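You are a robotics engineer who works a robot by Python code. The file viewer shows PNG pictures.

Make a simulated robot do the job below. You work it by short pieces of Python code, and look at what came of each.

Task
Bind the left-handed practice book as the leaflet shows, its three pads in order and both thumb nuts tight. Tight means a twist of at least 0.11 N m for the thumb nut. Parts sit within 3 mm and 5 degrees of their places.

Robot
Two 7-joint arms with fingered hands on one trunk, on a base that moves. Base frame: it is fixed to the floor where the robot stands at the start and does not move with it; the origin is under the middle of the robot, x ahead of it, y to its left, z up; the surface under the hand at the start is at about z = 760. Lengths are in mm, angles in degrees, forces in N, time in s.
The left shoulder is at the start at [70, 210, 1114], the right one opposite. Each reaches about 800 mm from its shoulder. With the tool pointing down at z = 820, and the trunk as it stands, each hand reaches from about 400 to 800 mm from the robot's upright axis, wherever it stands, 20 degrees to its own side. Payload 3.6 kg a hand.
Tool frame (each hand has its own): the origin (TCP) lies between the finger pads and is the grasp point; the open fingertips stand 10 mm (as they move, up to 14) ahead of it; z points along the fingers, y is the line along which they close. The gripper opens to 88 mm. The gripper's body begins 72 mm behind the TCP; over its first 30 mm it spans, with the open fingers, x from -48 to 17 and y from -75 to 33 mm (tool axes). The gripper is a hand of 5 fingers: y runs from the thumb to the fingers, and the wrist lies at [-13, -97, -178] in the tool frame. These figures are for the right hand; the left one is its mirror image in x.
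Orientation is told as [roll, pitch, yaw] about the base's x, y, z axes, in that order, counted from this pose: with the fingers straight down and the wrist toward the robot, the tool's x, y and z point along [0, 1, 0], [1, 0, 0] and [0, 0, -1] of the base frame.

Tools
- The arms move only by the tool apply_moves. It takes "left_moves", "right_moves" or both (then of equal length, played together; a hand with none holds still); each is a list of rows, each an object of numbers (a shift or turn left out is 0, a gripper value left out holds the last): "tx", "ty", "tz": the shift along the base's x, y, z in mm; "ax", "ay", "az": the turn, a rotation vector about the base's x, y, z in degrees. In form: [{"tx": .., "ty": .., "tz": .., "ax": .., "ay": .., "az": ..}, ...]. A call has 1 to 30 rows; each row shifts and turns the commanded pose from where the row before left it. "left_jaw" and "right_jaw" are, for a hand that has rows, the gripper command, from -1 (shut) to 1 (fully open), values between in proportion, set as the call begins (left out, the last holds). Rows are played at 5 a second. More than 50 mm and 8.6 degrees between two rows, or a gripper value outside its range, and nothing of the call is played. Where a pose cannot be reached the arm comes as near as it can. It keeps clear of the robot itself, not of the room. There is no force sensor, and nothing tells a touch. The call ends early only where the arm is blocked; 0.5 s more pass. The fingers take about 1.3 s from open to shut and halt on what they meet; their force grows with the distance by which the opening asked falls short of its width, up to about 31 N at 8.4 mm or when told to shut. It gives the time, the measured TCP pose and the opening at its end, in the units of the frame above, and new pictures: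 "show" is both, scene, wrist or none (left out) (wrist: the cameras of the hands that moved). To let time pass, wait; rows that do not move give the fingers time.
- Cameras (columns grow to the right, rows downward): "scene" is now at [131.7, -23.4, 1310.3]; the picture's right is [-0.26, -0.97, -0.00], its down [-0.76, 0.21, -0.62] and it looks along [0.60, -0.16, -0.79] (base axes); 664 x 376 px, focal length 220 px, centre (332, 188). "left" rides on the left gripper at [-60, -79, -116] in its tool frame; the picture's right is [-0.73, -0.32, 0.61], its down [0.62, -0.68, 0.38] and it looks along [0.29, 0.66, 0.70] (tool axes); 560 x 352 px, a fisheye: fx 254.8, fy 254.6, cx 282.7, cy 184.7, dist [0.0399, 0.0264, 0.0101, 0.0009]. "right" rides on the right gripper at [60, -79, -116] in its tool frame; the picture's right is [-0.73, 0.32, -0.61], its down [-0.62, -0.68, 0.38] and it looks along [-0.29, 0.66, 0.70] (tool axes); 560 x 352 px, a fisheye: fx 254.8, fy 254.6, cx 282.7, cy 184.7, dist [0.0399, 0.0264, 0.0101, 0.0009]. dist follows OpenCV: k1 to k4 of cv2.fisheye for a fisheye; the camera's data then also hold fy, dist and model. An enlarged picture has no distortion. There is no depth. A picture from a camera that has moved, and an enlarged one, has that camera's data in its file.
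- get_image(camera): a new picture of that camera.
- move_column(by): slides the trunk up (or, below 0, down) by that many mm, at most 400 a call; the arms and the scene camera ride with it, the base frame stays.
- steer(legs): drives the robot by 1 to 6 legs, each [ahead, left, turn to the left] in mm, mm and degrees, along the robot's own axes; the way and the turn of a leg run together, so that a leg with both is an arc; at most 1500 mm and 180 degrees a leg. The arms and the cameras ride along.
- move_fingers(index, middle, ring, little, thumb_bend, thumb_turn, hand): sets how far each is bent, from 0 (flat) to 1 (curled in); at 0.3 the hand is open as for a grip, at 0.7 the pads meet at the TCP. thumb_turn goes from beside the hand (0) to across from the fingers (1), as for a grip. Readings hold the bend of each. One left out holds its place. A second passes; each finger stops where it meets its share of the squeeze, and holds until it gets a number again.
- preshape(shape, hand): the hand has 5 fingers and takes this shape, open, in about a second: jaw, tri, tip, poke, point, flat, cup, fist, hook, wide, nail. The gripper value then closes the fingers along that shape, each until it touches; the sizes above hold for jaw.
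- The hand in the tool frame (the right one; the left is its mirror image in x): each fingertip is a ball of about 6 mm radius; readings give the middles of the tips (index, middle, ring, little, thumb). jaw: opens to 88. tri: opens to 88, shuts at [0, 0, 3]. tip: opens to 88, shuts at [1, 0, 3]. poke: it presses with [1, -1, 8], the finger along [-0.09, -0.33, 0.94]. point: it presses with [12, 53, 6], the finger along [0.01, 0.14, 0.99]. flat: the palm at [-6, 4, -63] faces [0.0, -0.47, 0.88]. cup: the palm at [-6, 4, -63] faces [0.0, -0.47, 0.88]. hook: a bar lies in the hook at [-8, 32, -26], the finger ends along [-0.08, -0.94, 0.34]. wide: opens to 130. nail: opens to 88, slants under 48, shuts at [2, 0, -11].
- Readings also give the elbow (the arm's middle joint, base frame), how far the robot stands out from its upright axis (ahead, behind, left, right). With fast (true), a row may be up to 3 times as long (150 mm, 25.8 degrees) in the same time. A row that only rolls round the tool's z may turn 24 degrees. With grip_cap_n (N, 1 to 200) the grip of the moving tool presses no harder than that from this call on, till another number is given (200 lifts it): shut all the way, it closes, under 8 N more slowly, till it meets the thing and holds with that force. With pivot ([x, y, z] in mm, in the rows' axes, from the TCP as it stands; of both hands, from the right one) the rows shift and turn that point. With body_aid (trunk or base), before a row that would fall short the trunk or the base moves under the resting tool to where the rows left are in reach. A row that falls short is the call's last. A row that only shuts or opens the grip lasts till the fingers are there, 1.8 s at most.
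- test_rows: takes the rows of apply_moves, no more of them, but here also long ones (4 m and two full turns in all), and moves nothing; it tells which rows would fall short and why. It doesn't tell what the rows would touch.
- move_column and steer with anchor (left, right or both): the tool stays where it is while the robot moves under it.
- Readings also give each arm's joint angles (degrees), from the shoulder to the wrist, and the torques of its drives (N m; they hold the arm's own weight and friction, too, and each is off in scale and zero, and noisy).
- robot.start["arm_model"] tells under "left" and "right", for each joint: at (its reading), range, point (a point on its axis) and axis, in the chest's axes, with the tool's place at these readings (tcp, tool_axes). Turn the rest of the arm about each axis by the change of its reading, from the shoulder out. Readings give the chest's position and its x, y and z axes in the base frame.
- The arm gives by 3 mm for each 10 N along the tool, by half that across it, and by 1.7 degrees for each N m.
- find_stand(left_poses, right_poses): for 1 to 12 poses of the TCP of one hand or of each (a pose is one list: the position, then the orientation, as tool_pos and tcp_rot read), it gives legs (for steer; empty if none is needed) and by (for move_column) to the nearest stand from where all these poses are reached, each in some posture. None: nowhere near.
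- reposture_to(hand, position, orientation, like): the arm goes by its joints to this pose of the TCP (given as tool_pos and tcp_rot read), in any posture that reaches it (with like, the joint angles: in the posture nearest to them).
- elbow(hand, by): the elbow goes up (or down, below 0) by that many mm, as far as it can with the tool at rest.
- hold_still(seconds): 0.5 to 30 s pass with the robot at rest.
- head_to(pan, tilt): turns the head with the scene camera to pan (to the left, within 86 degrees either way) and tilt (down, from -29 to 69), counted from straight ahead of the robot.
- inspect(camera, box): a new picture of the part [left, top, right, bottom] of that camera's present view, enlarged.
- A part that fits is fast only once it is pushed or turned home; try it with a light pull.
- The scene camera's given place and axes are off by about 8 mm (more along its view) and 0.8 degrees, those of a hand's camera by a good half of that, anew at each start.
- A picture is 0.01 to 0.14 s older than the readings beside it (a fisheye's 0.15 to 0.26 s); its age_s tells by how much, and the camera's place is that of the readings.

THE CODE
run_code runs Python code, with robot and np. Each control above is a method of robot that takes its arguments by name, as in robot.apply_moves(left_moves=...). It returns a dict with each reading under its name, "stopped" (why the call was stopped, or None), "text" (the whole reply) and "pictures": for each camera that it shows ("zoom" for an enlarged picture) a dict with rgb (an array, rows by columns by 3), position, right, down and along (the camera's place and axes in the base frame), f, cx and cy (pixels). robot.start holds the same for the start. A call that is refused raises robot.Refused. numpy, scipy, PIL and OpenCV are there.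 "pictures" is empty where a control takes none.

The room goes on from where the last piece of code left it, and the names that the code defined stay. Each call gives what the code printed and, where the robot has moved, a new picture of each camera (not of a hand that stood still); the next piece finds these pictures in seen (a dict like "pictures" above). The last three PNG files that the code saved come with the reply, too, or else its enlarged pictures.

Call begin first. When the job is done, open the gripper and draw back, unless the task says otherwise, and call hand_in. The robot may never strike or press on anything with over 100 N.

Request:
begin()

```text
The code runs in /workdir/runs/start0.
time: 0.0
left_tool_pos: [567.4, -40.0, 1089.0]
left_tcp_rot: [0.1, 0.1, 0.0]
left_grip_width: 87.7
left_shape: jaw
left_bend: [0.3, 0.3, 0.3, 0.3, 0.3, 0.97]
left_fingertips: [[-5.1, 49.3, 2.4], [8.9, 50.3, 2.8], [22.5, 49.7, 0.0], [35.3, 48.0, -16.1], [0.0, -49.6, 1.6]]
left_joint angles: [115.3, 10.9, -95.6, 82.6, 79.5, -80.8, 73.1]
left_joint torques: [18.65, 1.51, 7.4, -2.04, -0.67, 0.0, -0.09]
left_elbow: [346.6, 241.0, 1241.1]
right_tool_pos: [325.1, -390.7, 1017.0]
right_tcp_rot: [0.1, 0.1, -0.1]
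right_grip_width: 87.7
right_shape: jaw
right_bend: [0.3, 0.3, 0.3, 0.3, 0.3, 0.97]
right_fingertips: [[4.2, 48.6, 2.4], [-8.8, 50.3, 3.1], [-22.3, 49.5, 0.2], [-36.2, 48.7, -16.3], [0.1, -50.3, 0.7]]
right_joint angles: [-64.2, 65.9, 91.6, 139.9, 86.3, -80.9, 26.1]
right_joint torques: [0.99, 4.89, 4.6, -0.6, -0.28, 0.42, -0.03]
right_elbow: [-17.1, -500.2, 1071.1]
trunk travel left (down, up): [-650.0, 290.0]
robot x, y, heading: [-0.2, -1.5, 0.0]
stands out: [631.0, 267.0, 301.0, 567.0]
chest position: [3.5, -1.9, 1114.0]
chest axes: [[1.0, 0.0, -0.002], [0.0, 1.0, 0.0015], [0.002, -0.0015, 1.0]]
head pan, tilt: [-15.1, 51.6]
at 0 s; pictures: scene, right, left
```

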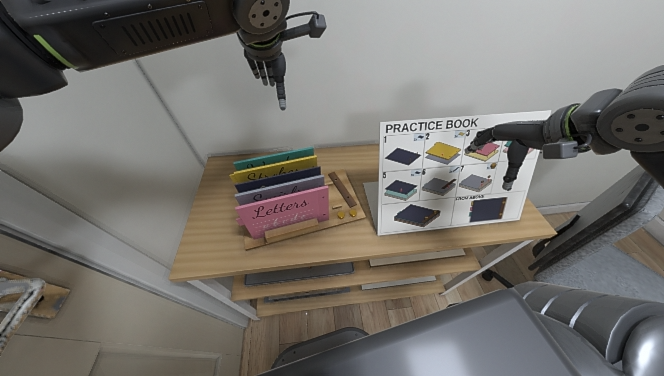

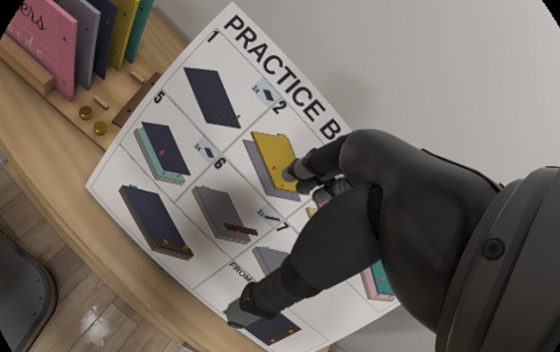

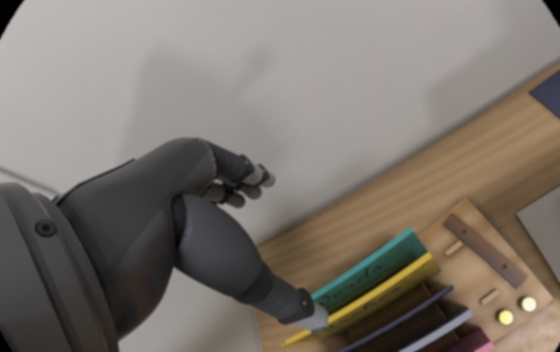

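```python
from PIL import Image
import json
print(robot.start.keys())
print(robot.start['arm_model'])
r=robot.inspect(camera='scene',box=[370,100,560,240]); Image.fromarray(r['pictures']['zoom']['rgb']).save('a.png'); print(r['text'])
r=robot.inspect(camera='scene',box=[220,135,380,260]); Image.fromarray(r['pictures']['zoom']['rgb']).save('b.png')
```

```text
dict_keys(['stopped', 'text', 'time', 'left_tool_pos', 'left_tcp_rot', 'left_grip_width', 'left_shape', 'left_bend', 'left_fingertips', 'left_joint angles', 'left_joint torques', 'left_elbow', 'right_tool_pos', 'right_tcp_rot', 'right_grip_width', 'right_shape', 'right_bend', 'right_fingertips', 'right_joint angles', 'right_joint torques', 'right_elbow', 'trunk travel left (down, up)', 'robot x, y, heading', 'stands out', 'chest position', 'chest axes', 'head pan, tilt', 'pictures', 'arm_model'])
{'left': {'at': [115.31, 10.94, -95.62, 82.61, 79.46, -80.85, 73.08], 'range': [[-66.0, 170.0], [-23.0, 147.0], [-147.0, 147.0], [2.0, 144.0], [-164.0, 164.0], [-81.0, 81.0], [-172.0, 172.0]], 'point': [[67.8, 144.1, 0.1], [67.8, 212.0, 0.0], [149.4, 229.5, 38.7], [346.0, 242.0, 129.0], [401.1, 163.2, 145.7], [465.5, -23.9, 155.3], [498.7, -24.0, 111.5]], 'axis': [[0.0, -1.0, 0.0015], [-0.4293, 0.0014, 0.9031], [-0.8867, -0.1905, -0.4212], [0.4105, 0.0947, -0.9069], [-0.325, 0.9445, -0.0485], [-0.7625, -0.292, -0.5773], [-0.604, 0.0016, 0.797]], 'slides': [False, False, False, False, False, False, False], 'tcp': [562.8, -36.8, -22.2], 'tool_axes': [[0.0, 1.0, -0.0019], [1.0, 0.0, 0.0027], [0.0027, -0.0019, -1.0]]}, 'right': {'at': [-64.18, 65.94, 91.57, 139.87, 86.28, -80.92, 26.14], 'range': [[-66.0, 170.0], [-23.0, 147.0], [-147.0, 147.0], [2.0, 144.0], [-164.0, 164.0], [-81.0, 81.0], [-172.0, 172.0]], 'point': [[67.8, -140.6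, 0.5], [67.8, -208.6, 0.6], [34.1, -292.6, -15.7], [-21.1, -500.6, -41.3], [64.7, -486.2, 2.9], [223.5, -399.8, 83.9], [256.7, -399.9, 40.0]], 'axis': [[0.0, -1.0, 0.0015], [-0.4374, 0.0014, 0.8993], [-0.3666, -0.9134, -0.1769], [-0.4597, 0.0125, 0.888], [0.8017, 0.4361, 0.4088], [0.3515, -0.8971, 0.2677], [0.604, -0.0011, -0.797]], 'slides': [False, False, False, False, False, False, False], 'tcp': [320.8, -387.5, -93.7], 'tool_axes': [[-0.0004, 1.0, -0.0017], [1.0, 0.0004, 0.0027], [0.0027, -0.0017, -1.0]]}}
2.69 times; it has an f, cx and cy of its own
at 0 s; pictures: a.png, b.png
```

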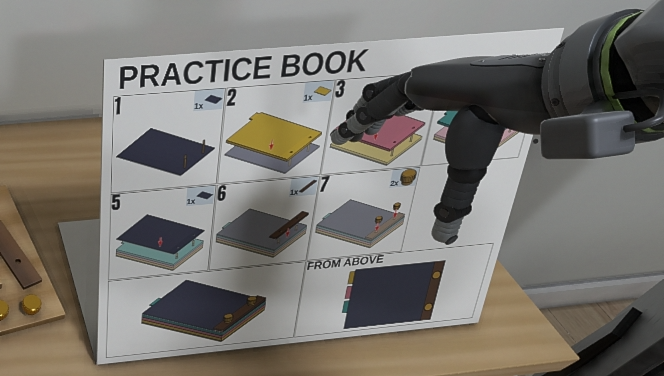

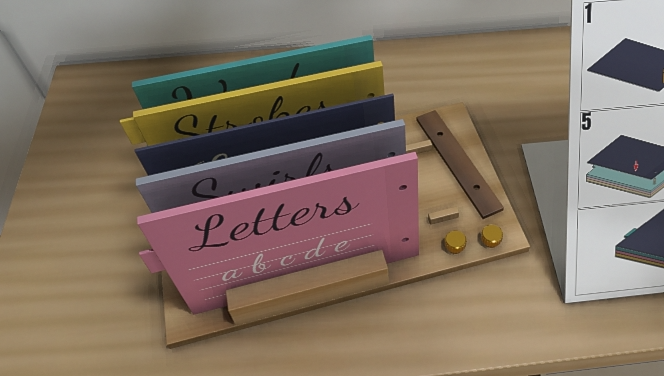

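```python
import numpy as np, cv2, time
from scipy.spatial.transform import Rotation as Rot
R0=np.array([[0,1,0],[1,0,0],[0,0,-1.]]).T
def save(p,name): Image.fromarray(p['rgb']).save(name)
def zoom(cam,box,name):
    r=robot.inspect(camera=cam,box=list(box)); p=r['pictures']['zoom']; save(p,name); return p
r=robot.apply_moves(right_moves=[dict(ty=-30,tz=25)]*4)
print(r['text'])
zoom('scene',[375,105,555,240],'a.png')
zoom('scene',[378,125,468,200],'b.png')
zoom('scene',[455,120,545,195],'c.png')
```

```text
time: 1.4
left_tool_pos: [567.4, -39.7, 1089.3]
left_tcp_rot: [0.1, 0.1, 0.0]
left_grip_width: 87.7
left_shape: jaw
left_bend: [0.3, 0.3, 0.3, 0.3, 0.3, 0.97]
left_fingertips: [[-5.1, 49.3, 2.4], [8.9, 50.3, 2.8], [22.5, 49.7, 0.0], [35.3, 48.0, -16.1], [0.0, -49.6, 1.6]]
left_joint angles: [114.9, 11.1, -95.9, 83.1, 79.1, -80.6, 73.5]
left_joint torques: [18.76, 1.68, 7.21, -2.08, -0.65, -0.05, -0.02]
left_elbow: [350.3, 242.7, 1249.4]
right_tool_pos: [326.2, -406.9, 1028.7]
right_tcp_rot: [0.0, -0.3, 0.0]
right_grip_width: 87.7
right_shape: jaw
right_bend: [0.3, 0.3, 0.3, 0.3, 0.3, 0.97]
right_fingertips: [[4.2, 48.6, 2.4], [-8.8, 50.3, 3.1], [-22.3, 49.5, 0.2], [-36.2, 48.7, -16.3], [0.1, -50.3, 0.7]]
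right_joint angles: [-63.1, 65.2, 92.0, 136.9, 87.5, -81.7, 22.3]
right_joint torques: [1.32, 4.75, 4.91, -0.28, -0.21, 0.37, 0.0]
right_elbow: [-17.3, -498.8, 1073.8]
right hand out of reach, approached as far as the arm can: row 1 (row 1: joint 1, 6 at its end (1 is at the shoulder); short by 20.0 mm and 0.0 degrees)
right joints allow a turn about the tool's z of: [0.0, -30.0]
trunk travel left (down, up): [-650.0, 290.0]
robot x, y, heading: [-0.2, -1.5, 0.0]
stands out: [631.0, 267.0, 302.0, 564.0]
chest position: [2.2, -1.5, 1119.4]
chest axes: [[1.0, 0.0, -0.002], [0.0, 1.0, 0.0016], [0.002, -0.0016, 1.0]]
head pan, tilt: [-15.1, 51.6]
at 1 s; pictures: scene, right, a.png, b.png, c.png
```

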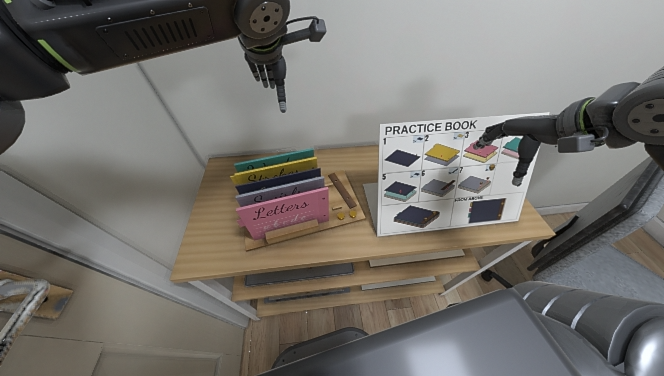

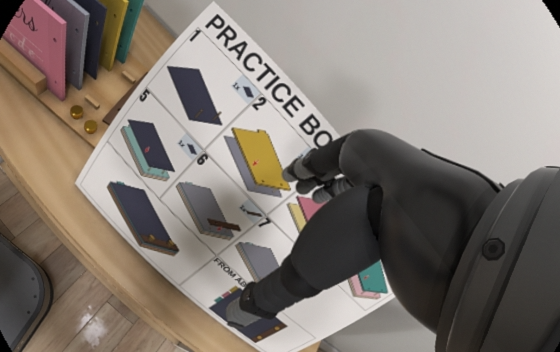

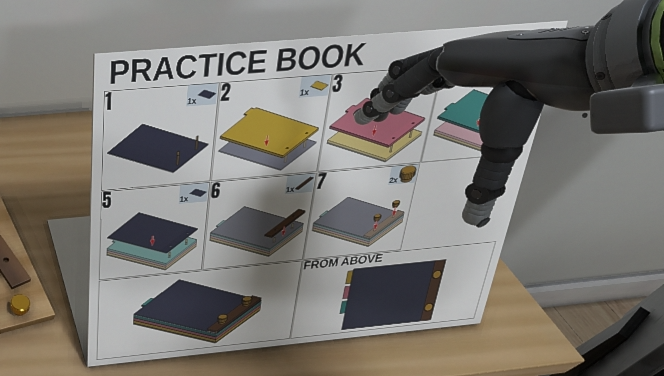

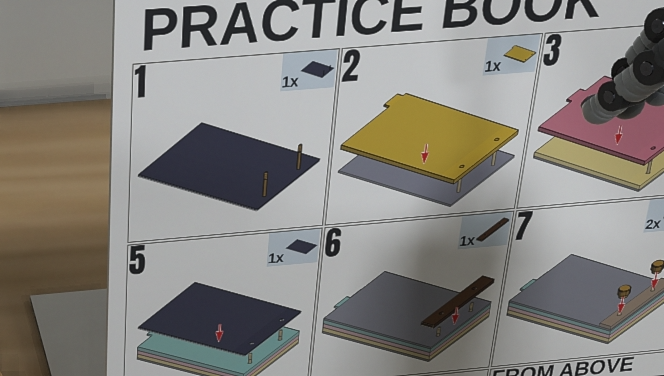

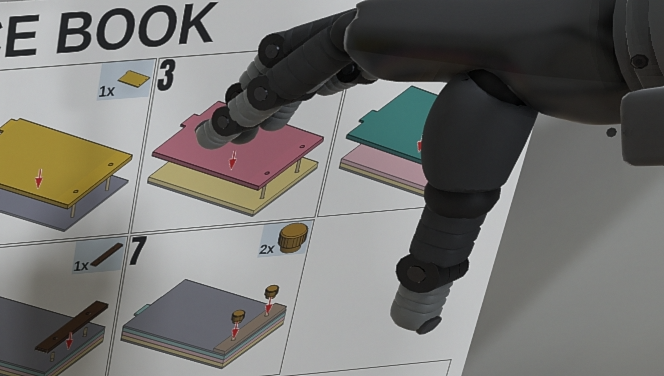

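```python
def ray(p,u,v):
    if p.get('dist') is not None and p.get('model','')!='' and np.any(np.array(p.get('dist'))):
        K=np.array([[p['f'],0,p['cx']],[0,p.get('fy',p['f']),p['cy']],[0,0,1.]])
        x,y=cv2.fisheye.undistortPoints(np.array([[[u,v]]],float),K,np.array(p['dist'],float))[0,0]
    else:
        x=(u-p['cx'])/p['f']; y=(v-p['cy'])/p.get('fy',p['f'])
    d=x*np.array(p['right'])+y*np.array(p['down'])+np.array(p['along'])
    return np.array(p['position'],float), d/np.linalg.norm(d)
def onz(p,u,v,z):
    o,d=ray(p,u,v); return o+d*(z-o[2])/d[2]
def proj(p,P):
    q=np.array(P,float)-np.array(p['position']); c=np.array([q@np.array(p['right']),q@np.array(p['down']),q@np.array(p['along'])])
    if p.get('dist') is not None and np.any(np.array(p.get('dist'))):
        rr=np.hypot(c[0],c[1]); th=np.arctan2(rr,c[2]); k=p['dist']
        td=th*(1+k[0]*th**2+k[1]*th**4+k[2]*th**6+k[3]*th**8)
        return np.array([p['cx']+p['f']*td*c[0]/rr,p['cy']+p.get('fy',p['f'])*td*c[1]/rr])
    return np.array([p['cx']+p['f']*c[0]/c[2],p['cy']+p.get('fy',p['f'])*c[1]/c[2]])
def tri(*obs):
    A=np.zeros((3,3));b=np.zeros(3);L=[]
    for p,u,v in obs:
        o,d=ray(p,u,v);M=np.eye(3)-np.outer(d,d);A+=M;b+=M@o;L.append((o,M))
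    X=np.linalg.solve(A,b)
    return X,[round(float(np.linalg.norm(M@(X-o))),2) for o,M in L]
np.set_printoptions(precision=2,suppress=True,linewidth=150)
s=seen['scene']
print({k:v for k,v in s.items() if k!='rgb'})
print({k:v for k,v in seen['right'].items() if k!='rgb'})
for n,(u,v) in dict(tabNL=(170,280),tabFL=(209,158),tabNR=(556,233),leafL=(377,236),leafR=(519,221),leafback=(363,184),rackNL=(245,250),rackNR=(366,217),rackFR=(343,171),nut1=(341,215),nut2=(353,213)).items():
    print(n,onz(s,u,v,760))
l=robot.get_image(camera='left')['pictures']['left']
print(onz(l,531,92,760),onz(l,558,75,760),onz(l,558,118,760),onz(l,517,214,760),onz(l,467,199,760))
zoom('left',[400,40,560,200],'a.png')
```

```text
{'position': array([ 131.7,  -23.5, 1315.8]), 'right': array([-0.26, -0.97, -0.  ]), 'down': array([-0.76,  0.21, -0.62]), 'along': array([ 0.6 , -0.16, -0.79]), 'f': 220.5, 'cx': 332.0, 'cy': 188.0, 'age_s': 0.026}
{'position': array([ 245.4, -348.3, 1146.2]), 'right': array([ 0.32, -0.73,  0.61]), 'down': array([-0.68, -0.62, -0.39]), 'along': array([ 0.66, -0.29, -0.69]), 'f': 254.8, 'cx': 282.7, 'cy': 184.7, 'fy': 254.6, 'dist': array([0.04, 0.03, 0.01, 0.  ]), 'model': 'fisheye', 'age_s': 0.181}
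tabNL [384.   314.46 760.  ]
tabFL [803.38 253.86 760.  ]
tabNR [ 240.03 -693.11  760.  ]
leafL [ 360.92 -212.61  760.  ]
leafR [ 298.   -623.54  760.  ]
leafback [ 544.37 -239.11  760.  ]
rackNL [414.37 137.51 760.  ]
rackNR [ 425.26 -204.75  760.  ]
rackFR [ 616.36 -192.97  760.  ]
nut1 [ 450.75 -136.52  760.  ]
nut2 [ 448.06 -172.59  760.  ]
[ 678.19 -443.17  760.  ] [ 665.05 -509.49  760.  ] [ 608.38 -427.13  760.  ] [ 539.78 -246.87  760.  ] [ 611.55 -202.89  760.  ]
at 1 s; pictures: a.png
```

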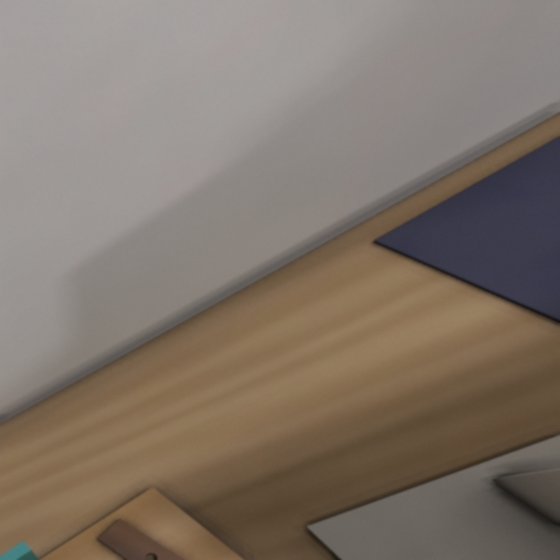

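```python
r=robot.move_column(by=250)
r=robot.head_to(pan=-30,tilt=55)
print(r['text'])
```

```text
time: 6.2
left_tool_pos: [567.7, -39.5, 1339.6]
left_tcp_rot: [0.1, 0.1, 0.0]
left_grip_width: 87.7
left_shape: jaw
left_bend: [0.3, 0.3, 0.3, 0.3, 0.3, 0.97]
left_fingertips: [[-5.1, 49.3, 2.4], [8.9, 50.3, 2.8], [22.5, 49.7, 0.0], [35.3, 48.0, -16.1], [0.0, -49.6, 1.6]]
left_joint angles: [115.0, 11.1, -96.1, 83.1, 79.2, -80.4, 73.5]
left_joint torques: [18.57, 1.48, 7.75, -2.09, -0.71, -0.07, -0.06]
left_elbow: [349.3, 241.7, 1494.4]
right_tool_pos: [324.9, -407.6, 1279.0]
right_tcp_rot: [0.0, -0.3, 0.0]
right_grip_width: 87.7
right_shape: jaw
right_bend: [0.3, 0.3, 0.3, 0.3, 0.3, 0.97]
right_fingertips: [[4.2, 48.6, 2.4], [-8.8, 50.3, 3.1], [-22.3, 49.5, 0.2], [-36.2, 48.7, -16.3], [0.1, -50.3, 0.7]]
right_joint angles: [-64.7, 65.3, 93.2, 137.0, 87.7, -81.0, 22.6]
right_joint torques: [0.8, 5.2, 4.71, -0.69, -0.25, 0.44, -0.04]
right_elbow: [-22.0, -501.7, 1325.4]
trunk travel left (down, up): [-905.0, 35.0]
robot x, y, heading: [-0.2, -1.5, 0.0]
stands out: [632.0, 267.0, 302.0, 565.0]
chest position: [2.3, -1.8, 1368.1]
chest axes: [[1.0, 0.0, -0.0019], [0.0, 1.0, 0.0015], [0.0019, -0.0015, 1.0]]
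head pan, tilt: [-30.0, 54.9]
at 6 s; pictures: scene, right, left
```

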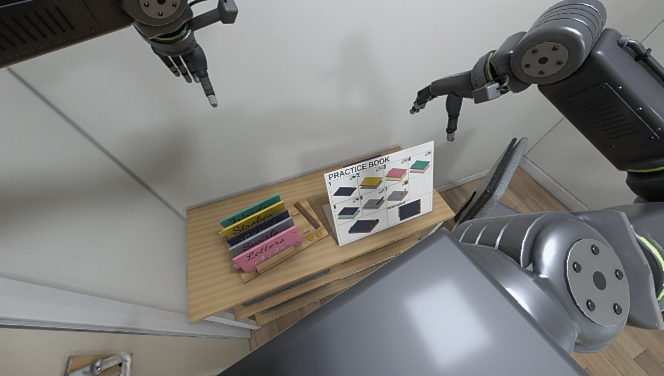

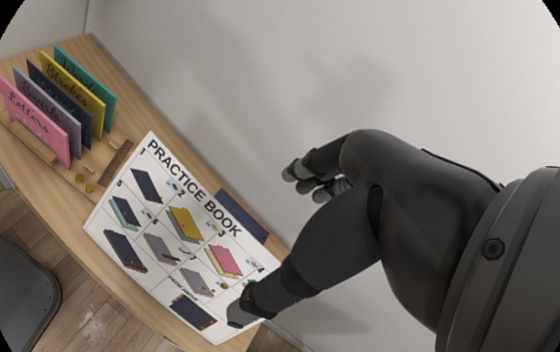

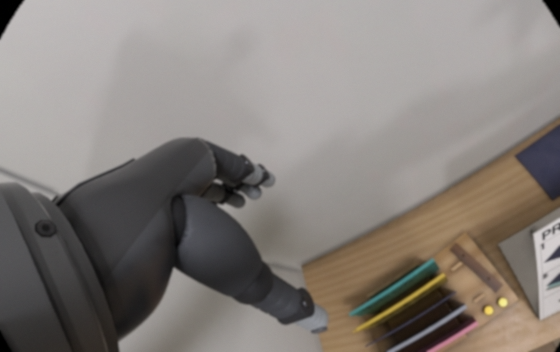

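```python
S_hi=seen['scene']; R_hi=seen['right']; L_hi=seen['left']
zoom('scene',[320,135,440,250],'a.png')
state={}
def upd(r):
    global last
    last=r; return r
last=r
def rotm(rpy): return Rot.from_euler('xyz',rpy,degrees=True).as_matrix()@R0
def rpy_of(M): return Rot.from_matrix(M@R0.T).as_euler('xyz',degrees=True)
def pose(h,r=None):
    r=r or last
    return np.array(r[h+'_tool_pos'],float), rotm(r[h+'_tcp_rot'])
def rows_between(p0,M0,p1,M1,step=40,astep=7,n=None):
    dp=np.array(p1,float)-p0; rv=Rot.from_matrix(M1@M0.T).as_rotvec(degrees=True)
    if n is None: n=int(max(1,np.ceil(np.linalg.norm(dp)/step),np.ceil(np.linalg.norm(rv)/astep)))
    return [dict(tx=float(dp[0]/n),ty=float(dp[1]/n),tz=float(dp[2]/n),ax=float(rv[0]/n),ay=float(rv[1]/n),az=float(rv[2]/n)) for _ in range(n)]
def brief(r,h=None):
    for hh in ([h] if h else ['left','right']):
        print(hh,r[hh+'_tool_pos'],r[hh+'_tcp_rot'],'w',r[hh+'_grip_width'],'q',r[hh+'_joint angles'])
    known=('time','left_','right_','trunk travel','robot x','stands out','chest','head pan')
    for ln in r['text'].split('\n'):
        if not ln.startswith(known): print('  !',ln)
    if r['stopped']: print('STOPPED',r['stopped'])
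p,M=pose('right')
t=robot.test_rows(right_moves=rows_between(p,M,[500,-480,1230],M))
print(t['text'])
print(tri((S_hi,324,173),(s,379,123)), tri((S_hi,433,141),(s,549,112)),tri((S_hi,339,246),(s,377,236)),tri((S_hi,432,211),(s,519,221)))
```

```text
every row is in reach
right fingertips at the last pose, as now bent (base frame): [[549.0, -474.0, 1230.0], [550.0, -488.0, 1228.0], [550.0, -502.0, 1231.0], [548.0, -515.0, 1247.0], [450.0, -480.0, 1230.0]]
(array([ 516.15, -239.17, 1012.5 ]), [0.96, 0.96]) (array([ 447.57, -643.56, 1015.21]), [0.03, 0.03]) (array([ 361.92, -211.99,  759.76]), [1.14, 1.14]) (array([ 295.96, -614.57,  768.25]), [0.43, 0.43])
at 6 s; pictures: scene, a.png
```

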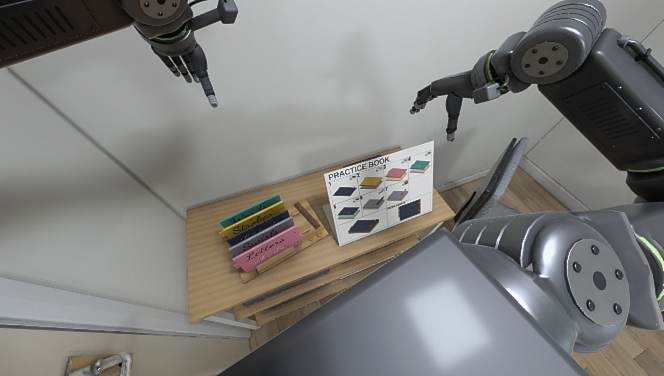

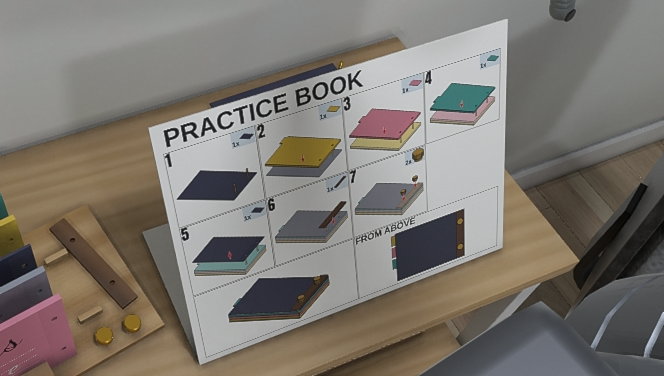

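```python
print(onz(S_hi,187,209,760),onz(S_hi,399,147,760),onz(S_hi,189,321,760),onz(S_hi,454,215,760))
def go(h,p1=None,rpy=None,M1=None,step=40,astep=7,n=None,jaw=None,quiet=False,**kw):
    p0,M0=pose(h)
    if p1 is None: p1=p0
    if M1 is None: M1=M0 if rpy is None else rotm(rpy)
    rows=rows_between(p0,M0,p1,M1,step,astep,n)
    r=None
    for i in range(0,len(rows),30):
        a={h+'_moves':rows[i:i+30]}
        if jaw is not None: a[h+'_jaw']=jaw
        r=upd(robot.apply_moves(**a,**kw))
        if r['stopped']: break
    if not quiet: brief(r,h)
    return r
r=go('right',[540,-540,1210],[0,0,0])
```

```text
[814.46 253.87 760.  ] [ 654.86 -743.55  760.  ] [390.27 318.02 760.  ] [ 239.65 -684.71  760.  ]
right [541.9, -541.0, 1207.6] [0.4, 0.0, 0.1] w 87.8 q [-53.9, 102.2, 48.1, 77.5, 101.6, -48.1, -4.8]
  ! right joints allow a turn about the tool's z of: [120.0, -50.0]
at 8 s; pictures: scene, right
```

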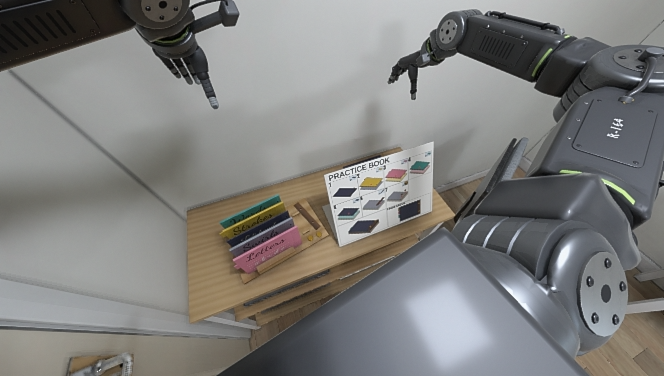

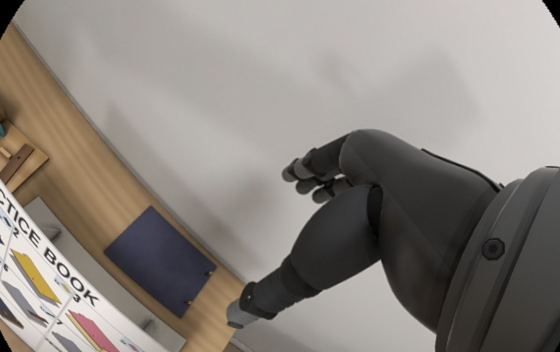

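```python
R1=seen['right']
z1=zoom('right',[80,190,260,340],'a.png')
for n,(u,v) in dict(a=(104,251),b=(151,206),c=(217,266),d=(181,318),p1=(207,273),p2=(186,302),base1=(38,196),base2=(187,340)).items(): print(n,onz(R1,u,v,762))
z2=zoom('right',[0,170,200,352],'b.png')
```

```text
a [ 537.44 -424.82  762.  ]
b [ 679.28 -444.17  762.  ]
c [ 656.17 -647.98  762.  ]
d [ 510.81 -632.02  762.  ]
p1 [ 628.24 -634.92  762.  ]
p2 [ 546.17 -624.85  762.  ]
base1 [ 537.17 -249.04  762.  ]
base2 [ 475.94 -665.93  762.  ]
at 8 s; pictures: a.png, b.png
```

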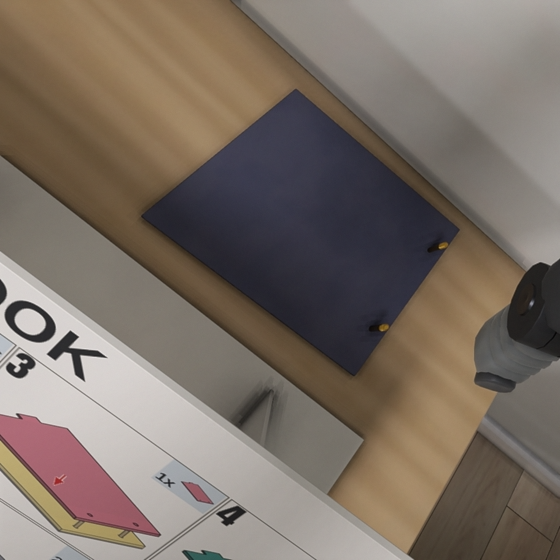

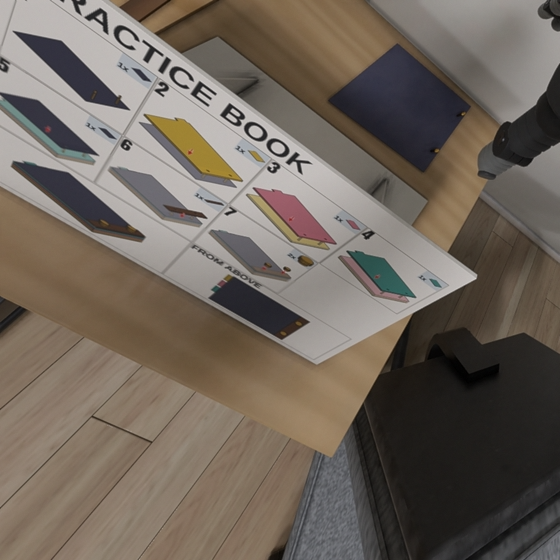

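```python
r=upd(robot.head_to(pan=55,tilt=40)); SL=r['pictures']['scene']; save(SL,'a.png')
r=upd(robot.head_to(pan=-80,tilt=40)); SR=r['pictures']['scene']; save(SR,'b.png')
r=upd(robot.head_to(pan=0,tilt=58)); SC=r['pictures']['scene']
zoom('scene',[230,150,420,290],'c.png')
```

```text
at 15 s; pictures: scene, a.png, b.png, c.png
```

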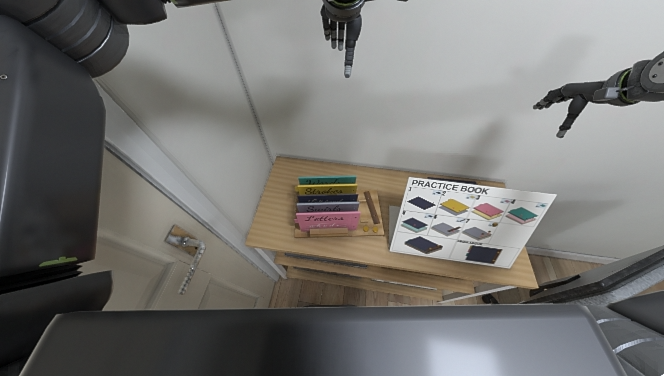

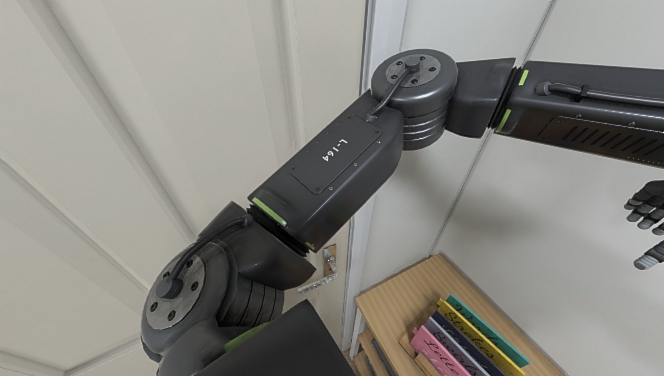

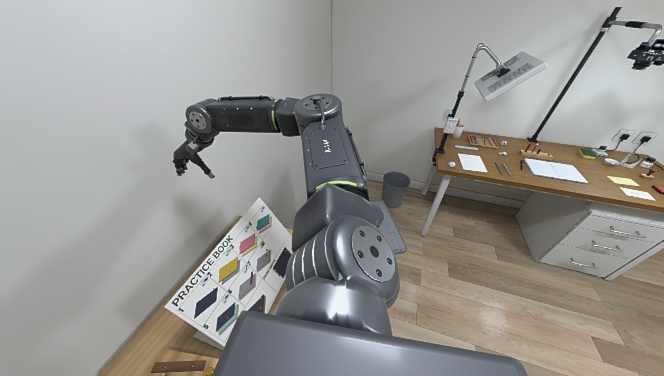

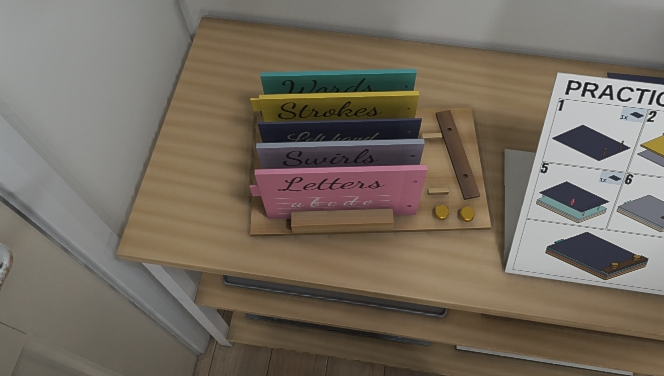

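```python
AM=robot.start['arm_model']
def rod(a,t):
    K=np.array([[0,-a[2],a[1]],[a[2],0,-a[0]],[-a[1],a[0],0]]); return np.eye(3)+np.sin(t)*K+(1-np.cos(t))*K@K
MOD={h:dict(at=np.array(AM[h]['at']),P=np.array(AM[h]['point']),A=np.array([np.array(a)/np.linalg.norm(a) for a in AM[h]['axis']]),tcp=np.array(AM[h]['tcp']),T=np.array(AM[h]['tool_axes']).T,rng=np.array(AM[h]['range'])) for h in AM}
def fk(h,q,cp=np.zeros(3),CR=np.eye(3)):
    m=MOD[h]; R=CR.copy(); t=np.array(cp,float); pts=[]; axs=[]
    for i in range(7):
        pts.append(R@m['P'][i]+t); axs.append(R@m['A'][i])
        Ri=rod(m['A'][i],np.radians(q[i]-m['at'][i])); t=t+R@(m['P'][i]-Ri@m['P'][i]); R=R@Ri
    return R@m['tcp']+t, R@m['T'], np.array(pts), np.array(axs)
def chest(r=None):
    r=r or last; return np.array(r['chest position']),np.array(r['chest axes']).T
for h in ['left','right']:
    p,M,pts,axs=fk(h,last[h+'_joint angles'],*chest()); print(p,last[h+'_tool_pos'],rpy_of(M),last[h+'_tcp_rot'],pts[3],last[h+'_elbow'])
for q4 in [2,10,20,30,45,60,90]:
    q=MOD['left']['at'].copy(); q[3]=q4; _,_,pts,_=fk('left',q); print(q4,np.linalg.norm(pts[5]-pts[1]))
print(fk('left',[0,0,0,2,0,0,0])[2])
st=robot.start['pictures']
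for z in (200,250,300,350): print(z,onz(st['scene'],350,328,z),onz(st['scene'],272,362,z),onz(st['scene'],368,340,z),onz(st['right'],58,295,z),onz(R_hi,62,290,z))
save(st['right'],'a.png')
Image.fromarray(st['scene']['rgb'][270:376,230:430]).resize((1000,530),Image.BICUBIC).save('a.png')
```

```text
[ 565.36  -38.49 1342.1 ] [567.4, -41.7, 1339.0] [ 0.12 -0.02 -0.05] [0.1, 0.1, 0.0] [ 351.28  241.28 1500.32] [347.2, 243.1, 1498.9]
[ 539.15 -538.23 1211.62] [542.0, -541.1, 1207.5] [ 0.14 -0.38  0.13] [0.3, -0.1, 0.1] [ 152.79 -505.73 1408.97] [153.2, -507.5, 1410.5]
2 598.9110706239471
10 600.7900611044779
20 599.0257192338001
30 592.7054729415577
45 574.7976375184704
60 547.0626292347561
90 464.1752499004525
[[  67.8   144.1     0.1 ]
 [  67.8   212.     -0.  ]
 [  67.93  211.85  -91.99]
 [  97.43  211.56 -306.68]
 [  71.74  211.42 -400.83]
 [  79.02  211.16 -598.81]
 [  81.07  211.09 -653.73]]
200 [ 221.47 -126.25  200.  ] [193.4  206.76 200.  ] [ 161.67 -185.31  200.  ] [ 172.66 -209.02  200.  ] [ 186.51 -195.83  200.  ]
250 [ 217.43 -121.62  250.  ] [190.62 196.4  250.  ] [ 160.32 -178.02  250.  ] [ 176.67 -215.56  250.  ] [ 189.08 -202.2   250.  ]
300 [ 213.38 -116.98  300.  ] [187.85 186.03 300.  ] [ 158.97 -170.72  300.  ] [ 180.68 -222.1   300.  ] [ 191.65 -208.56  300.  ]
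350 [ 209.34 -112.35  350.  ] [185.07 175.67 350.  ] [ 157.62 -163.43  350.  ] [ 184.69 -228.65  350.  ] [ 194.21 -214.93  350.  ]
at 15 s; pictures: a.png
```

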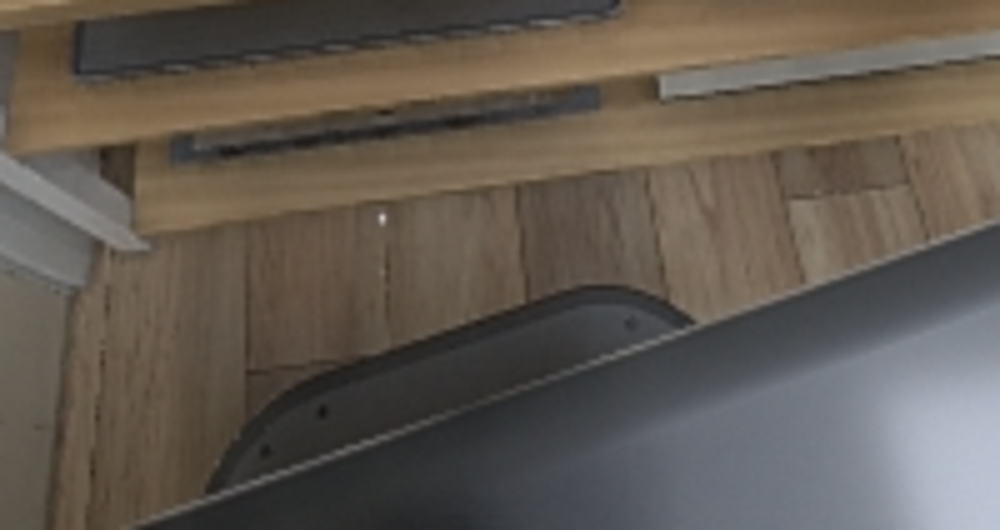

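```python
TH=np.radians(-8.6)
TR=np.array([[np.cos(TH),-np.sin(TH),0],[np.sin(TH),np.cos(TH),0],[0,0,1]])
def T2B(p): return TR@np.array(p,float)
def B2T(p): return TR.T@np.array(p,float)
r=go('right',[450,-450,1250],[0,0,0])
r=upd(robot.steer(legs=[[0,0,-8.6],[0,-150,0]]))
print(r['text'])
```

```text
right [446.3, -448.2, 1251.8] [0.0, -0.1, 0.0] w 87.8 q [-35.9, 82.4, 52.7, 113.4, 79.2, -72.1, 18.2]
  ! right joints allow a turn about the tool's z of: [20.0, -70.0]
time: 19.1
left_tool_pos: [530.8, -274.5, 1339.4]
left_tcp_rot: [0.1, 0.0, -8.9]
left_grip_width: 87.7
left_shape: jaw
left_bend: [0.3, 0.3, 0.3, 0.3, 0.3, 0.97]
left_fingertips: [[-5.1, 49.3, 2.4], [8.9, 50.3, 2.8], [22.5, 49.7, 0.0], [35.3, 48.0, -16.1], [0.0, -49.6, 1.6]]
left_joint angles: [115.3, 11.1, -95.9, 83.1, 79.4, -80.6, 73.5]
left_joint torques: [18.39, 1.16, 7.78, -2.32, -0.64, -0.09, -0.1]
left_elbow: [353.6, 35.2, 1496.5]
right_tool_pos: [351.1, -659.0, 1251.4]
right_tcp_rot: [-0.3, 0.0, -8.8]
right_grip_width: 87.8
right_shape: jaw
right_bend: [0.3, 0.3, 0.3, 0.3, 0.3, 0.97]
right_fingertips: [[4.2, 48.6, 2.4], [-8.8, 50.3, 3.1], [-22.3, 49.5, 0.2], [-36.2, 48.7, -16.3], [0.1, -50.3, 0.7]]
right_joint angles: [-35.9, 82.4, 52.7, 113.5, 79.2, -72.2, 18.2]
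right_joint torques: [5.05, 9.28, 6.09, 0.11, -0.16, 0.5, -0.05]
right_elbow: [-27.2, -671.8, 1345.6]
trunk travel left (down, up): [-903.0, 37.0]
robot x, y, heading: [-22.3, -145.8, -8.9]
stands out: [632.0, 267.0, 302.0, 580.0]
chest position: [-20.3, -151.0, 1367.5]
chest axes: [[0.9882, -0.1532, -0.0024], [0.1532, 0.9882, 0.0008], [0.0023, -0.0012, 1.0]]
head pan, tilt: [0.0, 58.0]
at 19 s; pictures: scene, right, left
```

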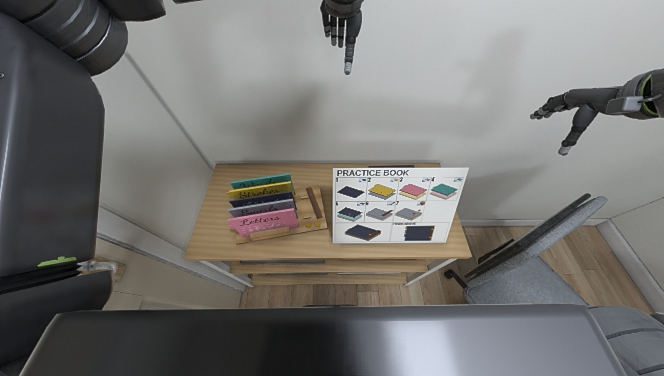

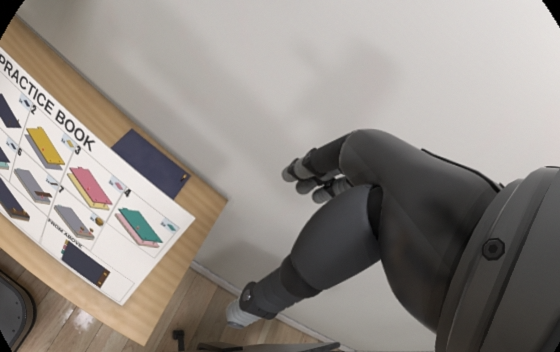

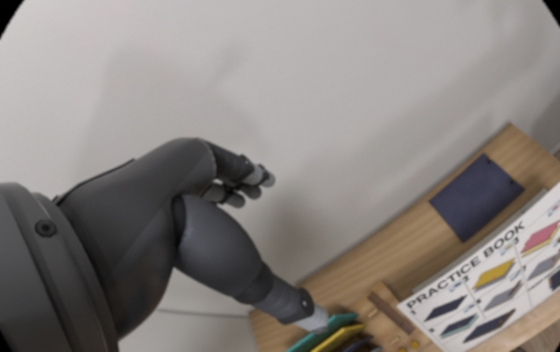

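```python
lib='''
from scipy.optimize import least_squares
def tpose(h,r=None):
    p,M=pose(h,r); return TR.T@p,TR.T@M
def Mzy(z,y):
    z=np.array(z,float);z/=np.linalg.norm(z);y=np.array(y,float);y=y-z*(y@z);y/=np.linalg.norm(y)
    return np.array([np.cross(y,z),y,z]).T
def Rz(d): return Rot.from_euler('z',d,degrees=True).as_matrix()
def Rx(d): return Rot.from_euler('x',d,degrees=True).as_matrix()
def Ry(d): return Rot.from_euler('y',d,degrees=True).as_matrix()
def tchest(r=None):
    c,C=chest(r); return TR.T@c,TR.T@C
def ik(h,p,M,c,C,q0,w=0.02,elb=None,margin=2):
    lo=MOD[h]['rng'][:,0]+margin; hi=MOD[h]['rng'][:,1]-margin; lo=lo.copy(); lo[3]=max(lo[3],14)
    q0=np.clip(np.array(q0,float),lo+1e-3,hi-1e-3)
    def f(q):
        pp,MM,pts,_=fk(h,q,c,C)
        e=[pp-p,3*Rot.from_matrix(MM@M.T).as_rotvec(degrees=True),w*(q-q0)]
        if elb is not None: e.append(0.02*(pts[3]-elb))
        return np.concatenate(e)
    s=least_squares(f,q0,bounds=(lo,hi),max_nfev=80,xtol=1e-5,ftol=1e-5)
    return s.x,float(np.linalg.norm(s.fun[:6]))
def d_quad(P,o,e1,e2):
    l1=np.linalg.norm(e1);l2=np.linalg.norm(e2);a=e1/l1;b=e2/l2
    q=P-o; s=np.clip(q@a,0,l1);t=np.clip(q@b,0,l2)
    return np.linalg.norm(q-s[:,None]*a-t[:,None]*b,axis=1)
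def d_box(P,lo,hi):
    lo=np.array(lo);hi=np.array(hi);d=np.maximum(lo-P,P-hi)
    return np.linalg.norm(np.maximum(d,0),axis=1)+np.minimum(d.max(1),0)
ROOM=dict(wall=765,lwall=380,leaf=(np.array([390,-570,760.]),np.array([0,417,0.]),np.array([157,0,255.])),pads=([430,-35,760],[610,215,920]))
def spheres(h,q,c,C):
    p,M,pts,ax=fk(h,q,c,C); sg=1 if h=='right' else -1
    out=[]
    for t in np.linspace(0,1,6): out.append(('upper',pts[1]+(pts[3]-pts[1])*t,60))
    out.append(('elbow',pts[3],67))
    for t in np.linspace(0.1,0.9,9): out.append(('fore',pts[3]+(pts[5]-pts[3])*t,RF))
    out.append(('wrist',pts[5],RW))
    out.append(('wrist',pts[6],40))
    out.append(('hand',p+M@np.array([-15*sg,-25,-85]),45))
    out.append(('cam',p+M@np.array([62*sg,-85,-122]),28))
    return out
RF=50;RW=48
def clear(h,q,c,C,detail=False,skip=()):
    S=spheres(h,q,c,C);P=np.array([s[1] for s in S]);r=np.array([s[2] for s in S])
    D=dict(wall=ROOM['wall']-P[:,0]-r,lwall=ROOM['lwall']-P[:,1]-r,leaf=d_quad(P,*ROOM['leaf'])-r,pads=d_box(P,*ROOM['pads'])-r,
      table=d_box(P,[335,-645,0],[765,380,760])-r+np.array([30 if s[0]=='hand' else 0 for s in S]),chair=d_box(P,[100,-1200,0],[650,-760,1000])-r,handle=d_box(P,[80,300,930],[300,400,1080])-r)
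    res={k:(round(float(v.min())),S[int(v.argmin())][0]) for k,v in D.items() if k not in skip}
    if detail: return res
    k=min(res,key=lambda k:res[k][0]); return res[k][0],k,res[k][1]
def tgo(h,p=None,M=None,**kw):
    p0,M0=tpose(h)
    r=go(h,TR@np.array(p0 if p is None else p,float),M1=TR@(M0 if M is None else M),quiet=True,**kw)
    tb(h); return r
def tb(h):
    p,M=tpose(h); c,C=tchest()
    print(h,'T',p,'z',M[:,2].round(3),'y',M[:,1].round(3),'w',last[h+'_grip_width'],'q',last[h+'_joint angles'],'elb',B2T(last[h+'_elbow']).round(),'chest',c.round(),clear(h,last[h+'_joint angles'],c,C))
    known=('time','left_','right_','trunk travel','robot x','stands out','chest','head pan','left joints allow','right joints allow')
    for ln in last['text'].split(chr(10)):
        if not ln.startswith(known): print('  !',ln)
    if last['stopped']: print('STOPPED',last['stopped'])
'''
exec(lib)
tb('left');tb('right')
S2=seen['scene']
print([B2T(onz(S2,*uv,760)) for uv in [(184,259),(217,163),(440,163),(472,257)]])
print(tri((S2,605,197),(S_hi,527,138)), B2T(tri((S2,605,197),(S_hi,527,138))[0]))
zoom('scene',[170,230,490,320],'a.png')
# feasibility of the left hand in the corridor from various stands
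Mc=Mzy([0,-1,0],[0,0,-1])
for hd in (0,-25,-45):
  for cv in (-250,-150,-50):
    for cz in (1000,1100,1200):
      cu={0:95,-25:60,-45:50}[hd]
      c=np.array([cu,cv,cz]);C=Rz(hd);best=None
      for q0 in ([60,30,-60,50,0,-40,0],[80,20,-90,50,60,-60,-90],[60,10,-40,50,-60,-60,90],[80,20,-90,60,-90,60,90]):
        q,e=ik('left',np.array([660,-355,805.]),Mc,c,C,q0)
        if e<1:
            cl=clear('left',q,c,C)
            if best is None or cl[0]>best[0][0]: best=(cl,q.round())
      print(hd,cv,cz,best)
```

```text
left T [ 565.88 -192.04 1339.4 ] z [ 0.  0. -1.] y [ 1.   -0.01  0.  ] w 87.7 q [115.3, 11.1, -95.9, 83.1, 79.4, -80.6, 73.5] elb [ 344.   88. 1496.] chest [   3. -152. 1368.] (181, 'wall', 'hand')
right T [ 445.7  -599.09 1251.4 ] z [-0.   -0.01 -1.  ] y [ 1. -0.  0.] w 87.8 q [-35.9, 82.4, 52.7, 113.5, 79.2, -72.2, 18.2] elb [  74. -668. 1346.] chest [   3. -152. 1368.] (290, 'chair', 'elbow')
[array([328.48, 371.02, 760.  ]), array([758.75, 371.02, 760.  ]), array([ 754.02, -647.17,  760.  ]), array([ 331.14, -649.72,  760.  ])]
(array([  337.37, -1193.58,   866.74]), [0.99, 0.99]) [  512.06 -1129.71   866.74]
0 -250 1000 ((15, 'wall', 'cam'), array([ 104.,    9., -136.,   74.,   14.,   33.,  -99.]))
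0 -250 1100 ((8, 'leaf', 'fore'), array([  89.,    7., -135.,   62.,   14.,   33., -107.]))
0 -250 1200 ((-9, 'leaf', 'fore'), array([ 50.,   2., -64.,  37., -75.,  53., -86.]))
0 -150 1000 ((15, 'wall', 'cam'), array([ 101.,   -7., -135.,   59.,   17.,   33.,  -92.]))
0 -150 1100 ((13, 'leaf', 'fore'), array([  85.,  -10., -137.,   44.,   15.,   35.,  -99.]))
0 -150 1200 None
0 -50 1000 None
0 -50 1100 None
0 -50 1200 None
-25 -250 1000 ((15, 'wall', 'cam'), array([ 113.,   46., -145.,   92.,    8.,   26.,  -99.]))
-25 -250 1100 ((15, 'wall', 'cam'), array([  94.,   44., -136.,   83.,   13.,   25., -113.]))
-25 -250 1200 ((15, 'wall', 'cam'), array([ 52.,  42., -83.,  65., -43.,  34., -88.]))
-25 -150 1000 ((15, 'wall', 'cam'), array([ 109.,   29., -142.,   83.,   19.,   22., -100.]))
-25 -150 1100 ((15, 'wall', 'cam'), array([  91.,   28., -134.,   73.,   19.,   22., -109.]))
-25 -150 1200 ((15, 'wall', 'cam'), array([ 57.,  27., -88.,  53., -43.,  31., -83.]))
-25 -50 1000 ((15, 'wall', 'cam'), array([ 104.,   12., -140.,   66.,   21.,   24.,  -92.]))
-25 -50 1100 ((15, 'wall', 'cam'), array([  87.,   10., -136.,   53.,   20.,   25., -100.]))
-25 -50 1200 None
-45 -250 1000 ((15, 'wall', 'cam'), array([ -27.,  111.,   -9.,  104.,    9.,   25., -106.]))
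-45 -250 1100 ((15, 'wall', 'cam'), array([ 40.,  82., -71.,  95., -35.,  26., -82.]))
-45 -250 1200 ((15, 'wall', 'cam'), array([ 24.,  68., -60.,  79., -30.,  28., -98.]))
-45 -150 1000 ((-32, 'pads', 'fore'), array([ 69.,  74., -82.,  99., -66.,  31., -40.]))
-45 -150 1100 ((15, 'wall', 'cam'), array([  95.,   62., -137.,   90.,   15.,   15., -114.]))
-45 -150 1200 ((15, 'wall', 'cam'), array([ 41.,  57., -73.,  73., -42.,  23., -83.]))
-45 -50 1000 ((15, 'wall', 'cam'), array([ 112.,   46., -145.,   88.,   12.,   14.,  -91.]))
-45 -50 1100 ((15, 'wall', 'cam'), array([  92.,   45., -133.,   78.,   22.,   14., -111.]))
-45 -50 1200 ((15, 'wall', 'cam'), array([ 52.,  41., -82.,  59., -44.,  22., -76.]))
at 19 s; pictures: a.png
```

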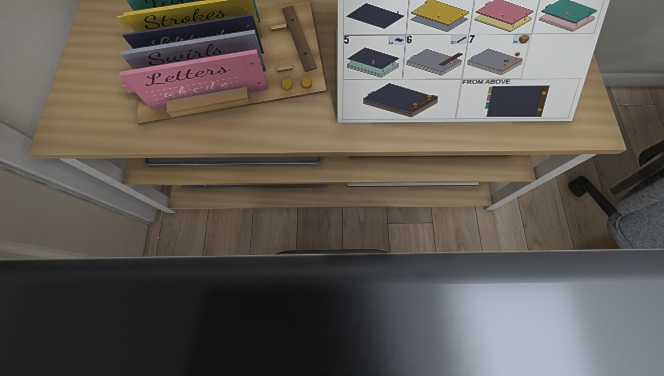

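```python
CAMT={'right':dict(p=np.array([60,-79,-116.]),R=np.array([[-0.73,0.32,-0.61],[-0.62,-0.68,0.38],[-0.29,0.66,0.70]]).T),
      'left':dict(p=np.array([-60,-79,-116.]),R=np.array([[-0.73,-0.32,0.61],[0.62,-0.68,0.38],[0.29,0.66,0.70]]).T)}
for h in CAMT:
    pic=seen[h]; p,M=pose(h)
    Rc=np.array([pic['right'],pic['down'],pic['along']]).T
    print(h,M.T@(pic['position']-p),(M.T@Rc).T.round(4), pic['right'].tolist(),pic['position'].tolist())
    U,_,Vt=np.linalg.svd(M.T@Rc); CAMT[h]['R']=U@Vt; CAMT[h]['p']=M.T@(pic['position']-p)
def vcam(h,p,M):
    Rc=M@CAMT[h]['R']
    return dict(position=p+M@CAMT[h]['p'],right=Rc[:,0],down=Rc[:,1],along=Rc[:,2],f=254.8,fy=254.6,cx=282.7,cy=184.7,dist=[0.0399,0.0264,0.0101,0.0009],model='fisheye')
MASK={'right':np.array([(275,150),(350,120),(430,135),(520,160),(560,160),(560,352),(430,352),(380,270),(240,338),(218,310),(300,215)],np.float32),
      'left':np.array([(282,172),(200,130),(120,152),(40,185),(0,175),(0,352),(130,352),(180,280),(315,342),(338,315),(250,220)],np.float32)}
def visible(h,uv):
    return 8<uv[0]<552 and 8<uv[1]<344 and np.hypot(uv[0]-282,uv[1]-184)<290 and cv2.pointPolygonTest(MASK[h],(float(uv[0]),float(uv[1])),False)<0
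o,e1,e2=ROOM['leaf']
LG=[o+a*e1+b*e2 for a in np.linspace(.05,.95,5) for b in np.linspace(.05,.95,4)]
nrm=np.array([-0.85,0,0.52])
def jpath_clear(h,qa,qb,c,C,n=12):
    return min((clear(h,np.array(qa)+(np.array(qb)-np.array(qa))*t,c,C) for t in np.linspace(0,1,n)),key=lambda x:x[0])
rng=np.random.default_rng(0)
c,C=tchest(); c=c-np.array([0,0,130])
cand={}
for h in ['left','right']:
    L=[]
    for k in range(30000):
        q=np.array([rng.uniform(10,100),rng.uniform(10,70),rng.uniform(-90,-10) if h=='left' else rng.uniform(10,90),rng.uniform(40,125),rng.uniform(-90,90),rng.uniform(-70,70),rng.uniform(-110,110)])
        if h=='right': q[2]=-q[2]
        p,M,pts,_=fk(h,q,c,C)
        if not(250<p[0]<560 and 1030<p[2]<1300): continue
        if h=='left' and not -330<p[1]<100: continue
        if h=='right' and not -700<p[1]<-200: continue
        vc=vcam(h,p,M); dv=vc['position']-np.array([468,-361,887]); d=np.linalg.norm(dv)
        if d>520 or dv@nrm/d<0.55: continue
        nv=sum(visible(h,proj(vc,P)) for P in LG)
        if nv<15: continue
        if clear(h,q,c,C)[0]<70: continue
        L.append((q,p,M,nv,d))
    cand[h]=L; print(h,len(L))
print(MOD['left']['A'],MOD['right']['A'])
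print(fk('right',[0,0,0,2,0,0,0])[2]); print(fk('right',[0,0,0,2,0,0,0])[3]); print(fk('left',[0,0,0,2,0,0,0])[3])
print(fk('right',[0,0,0,2,0,0,0])[1],fk('left',[0,0,0,2,0,0,0])[1])
```

```text
right [  58.81  -78.92 -116.91] [[-0.73  0.32 -0.6 ]
 [-0.62 -0.68  0.38]
 [-0.29  0.66  0.7 ]] [0.2091, -0.7653, 0.6087] [282.2, -588.2, 1368.0]
left [ -60.18  -75.97 -117.21] [[-0.73 -0.32  0.61]
 [ 0.62 -0.68  0.38]
 [ 0.29  0.65  0.7 ]] [-0.4313, -0.6668, -0.6078] [446.4, -322.4, 1456.5]
left 6
right 0
[[ 0.   -1.    0.  ]
 [-0.43  0.    0.9 ]
 [-0.89 -0.19 -0.42]
 [ 0.41  0.09 -0.91]
 [-0.32  0.94 -0.05]
 [-0.76 -0.29 -0.58]
 [-0.6   0.    0.8 ]] [[ 0.   -1.    0.  ]
 [-0.44  0.    0.9 ]
 [-0.37 -0.91 -0.18]
 [-0.46  0.01  0.89]
 [ 0.8   0.44  0.41]
 [ 0.35 -0.9   0.27]
 [ 0.6  -0.   -0.8 ]]
[[  67.8  -140.6     0.5 ]
 [  67.8  -208.6     0.6 ]
 [  68.03 -208.74  -91.36]
 [  97.58 -209.11 -306.06]
 [  71.9  -209.24 -400.2 ]
 [  79.24 -209.52 -598.16]
 [  81.21 -209.61 -653.17]]
[[ 0.   -1.    0.  ]
 [-1.    0.   -0.  ]
 [ 0.   -0.   -1.  ]
 [-0.   -1.    0.  ]
 [ 0.04 -0.   -1.  ]
 [ 0.   -1.    0.  ]
 [ 0.04 -0.   -1.  ]]
[[ 0.   -1.    0.  ]
 [ 1.    0.    0.  ]
 [-0.    0.    1.  ]
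 [ 0.   -1.    0.  ]
 [-0.04  0.    1.  ]
 [ 0.   -1.    0.  ]
 [-0.04  0.    1.  ]]
[[ 0.    0.82 -0.57]
 [ 1.   -0.   -0.  ]
 [-0.   -0.57 -0.82]] [[-0.    0.82 -0.57]
 [ 1.   -0.   -0.  ]
 [-0.   -0.57 -0.82]]
at 19 s; pictures: none, as the robot has not moved
```

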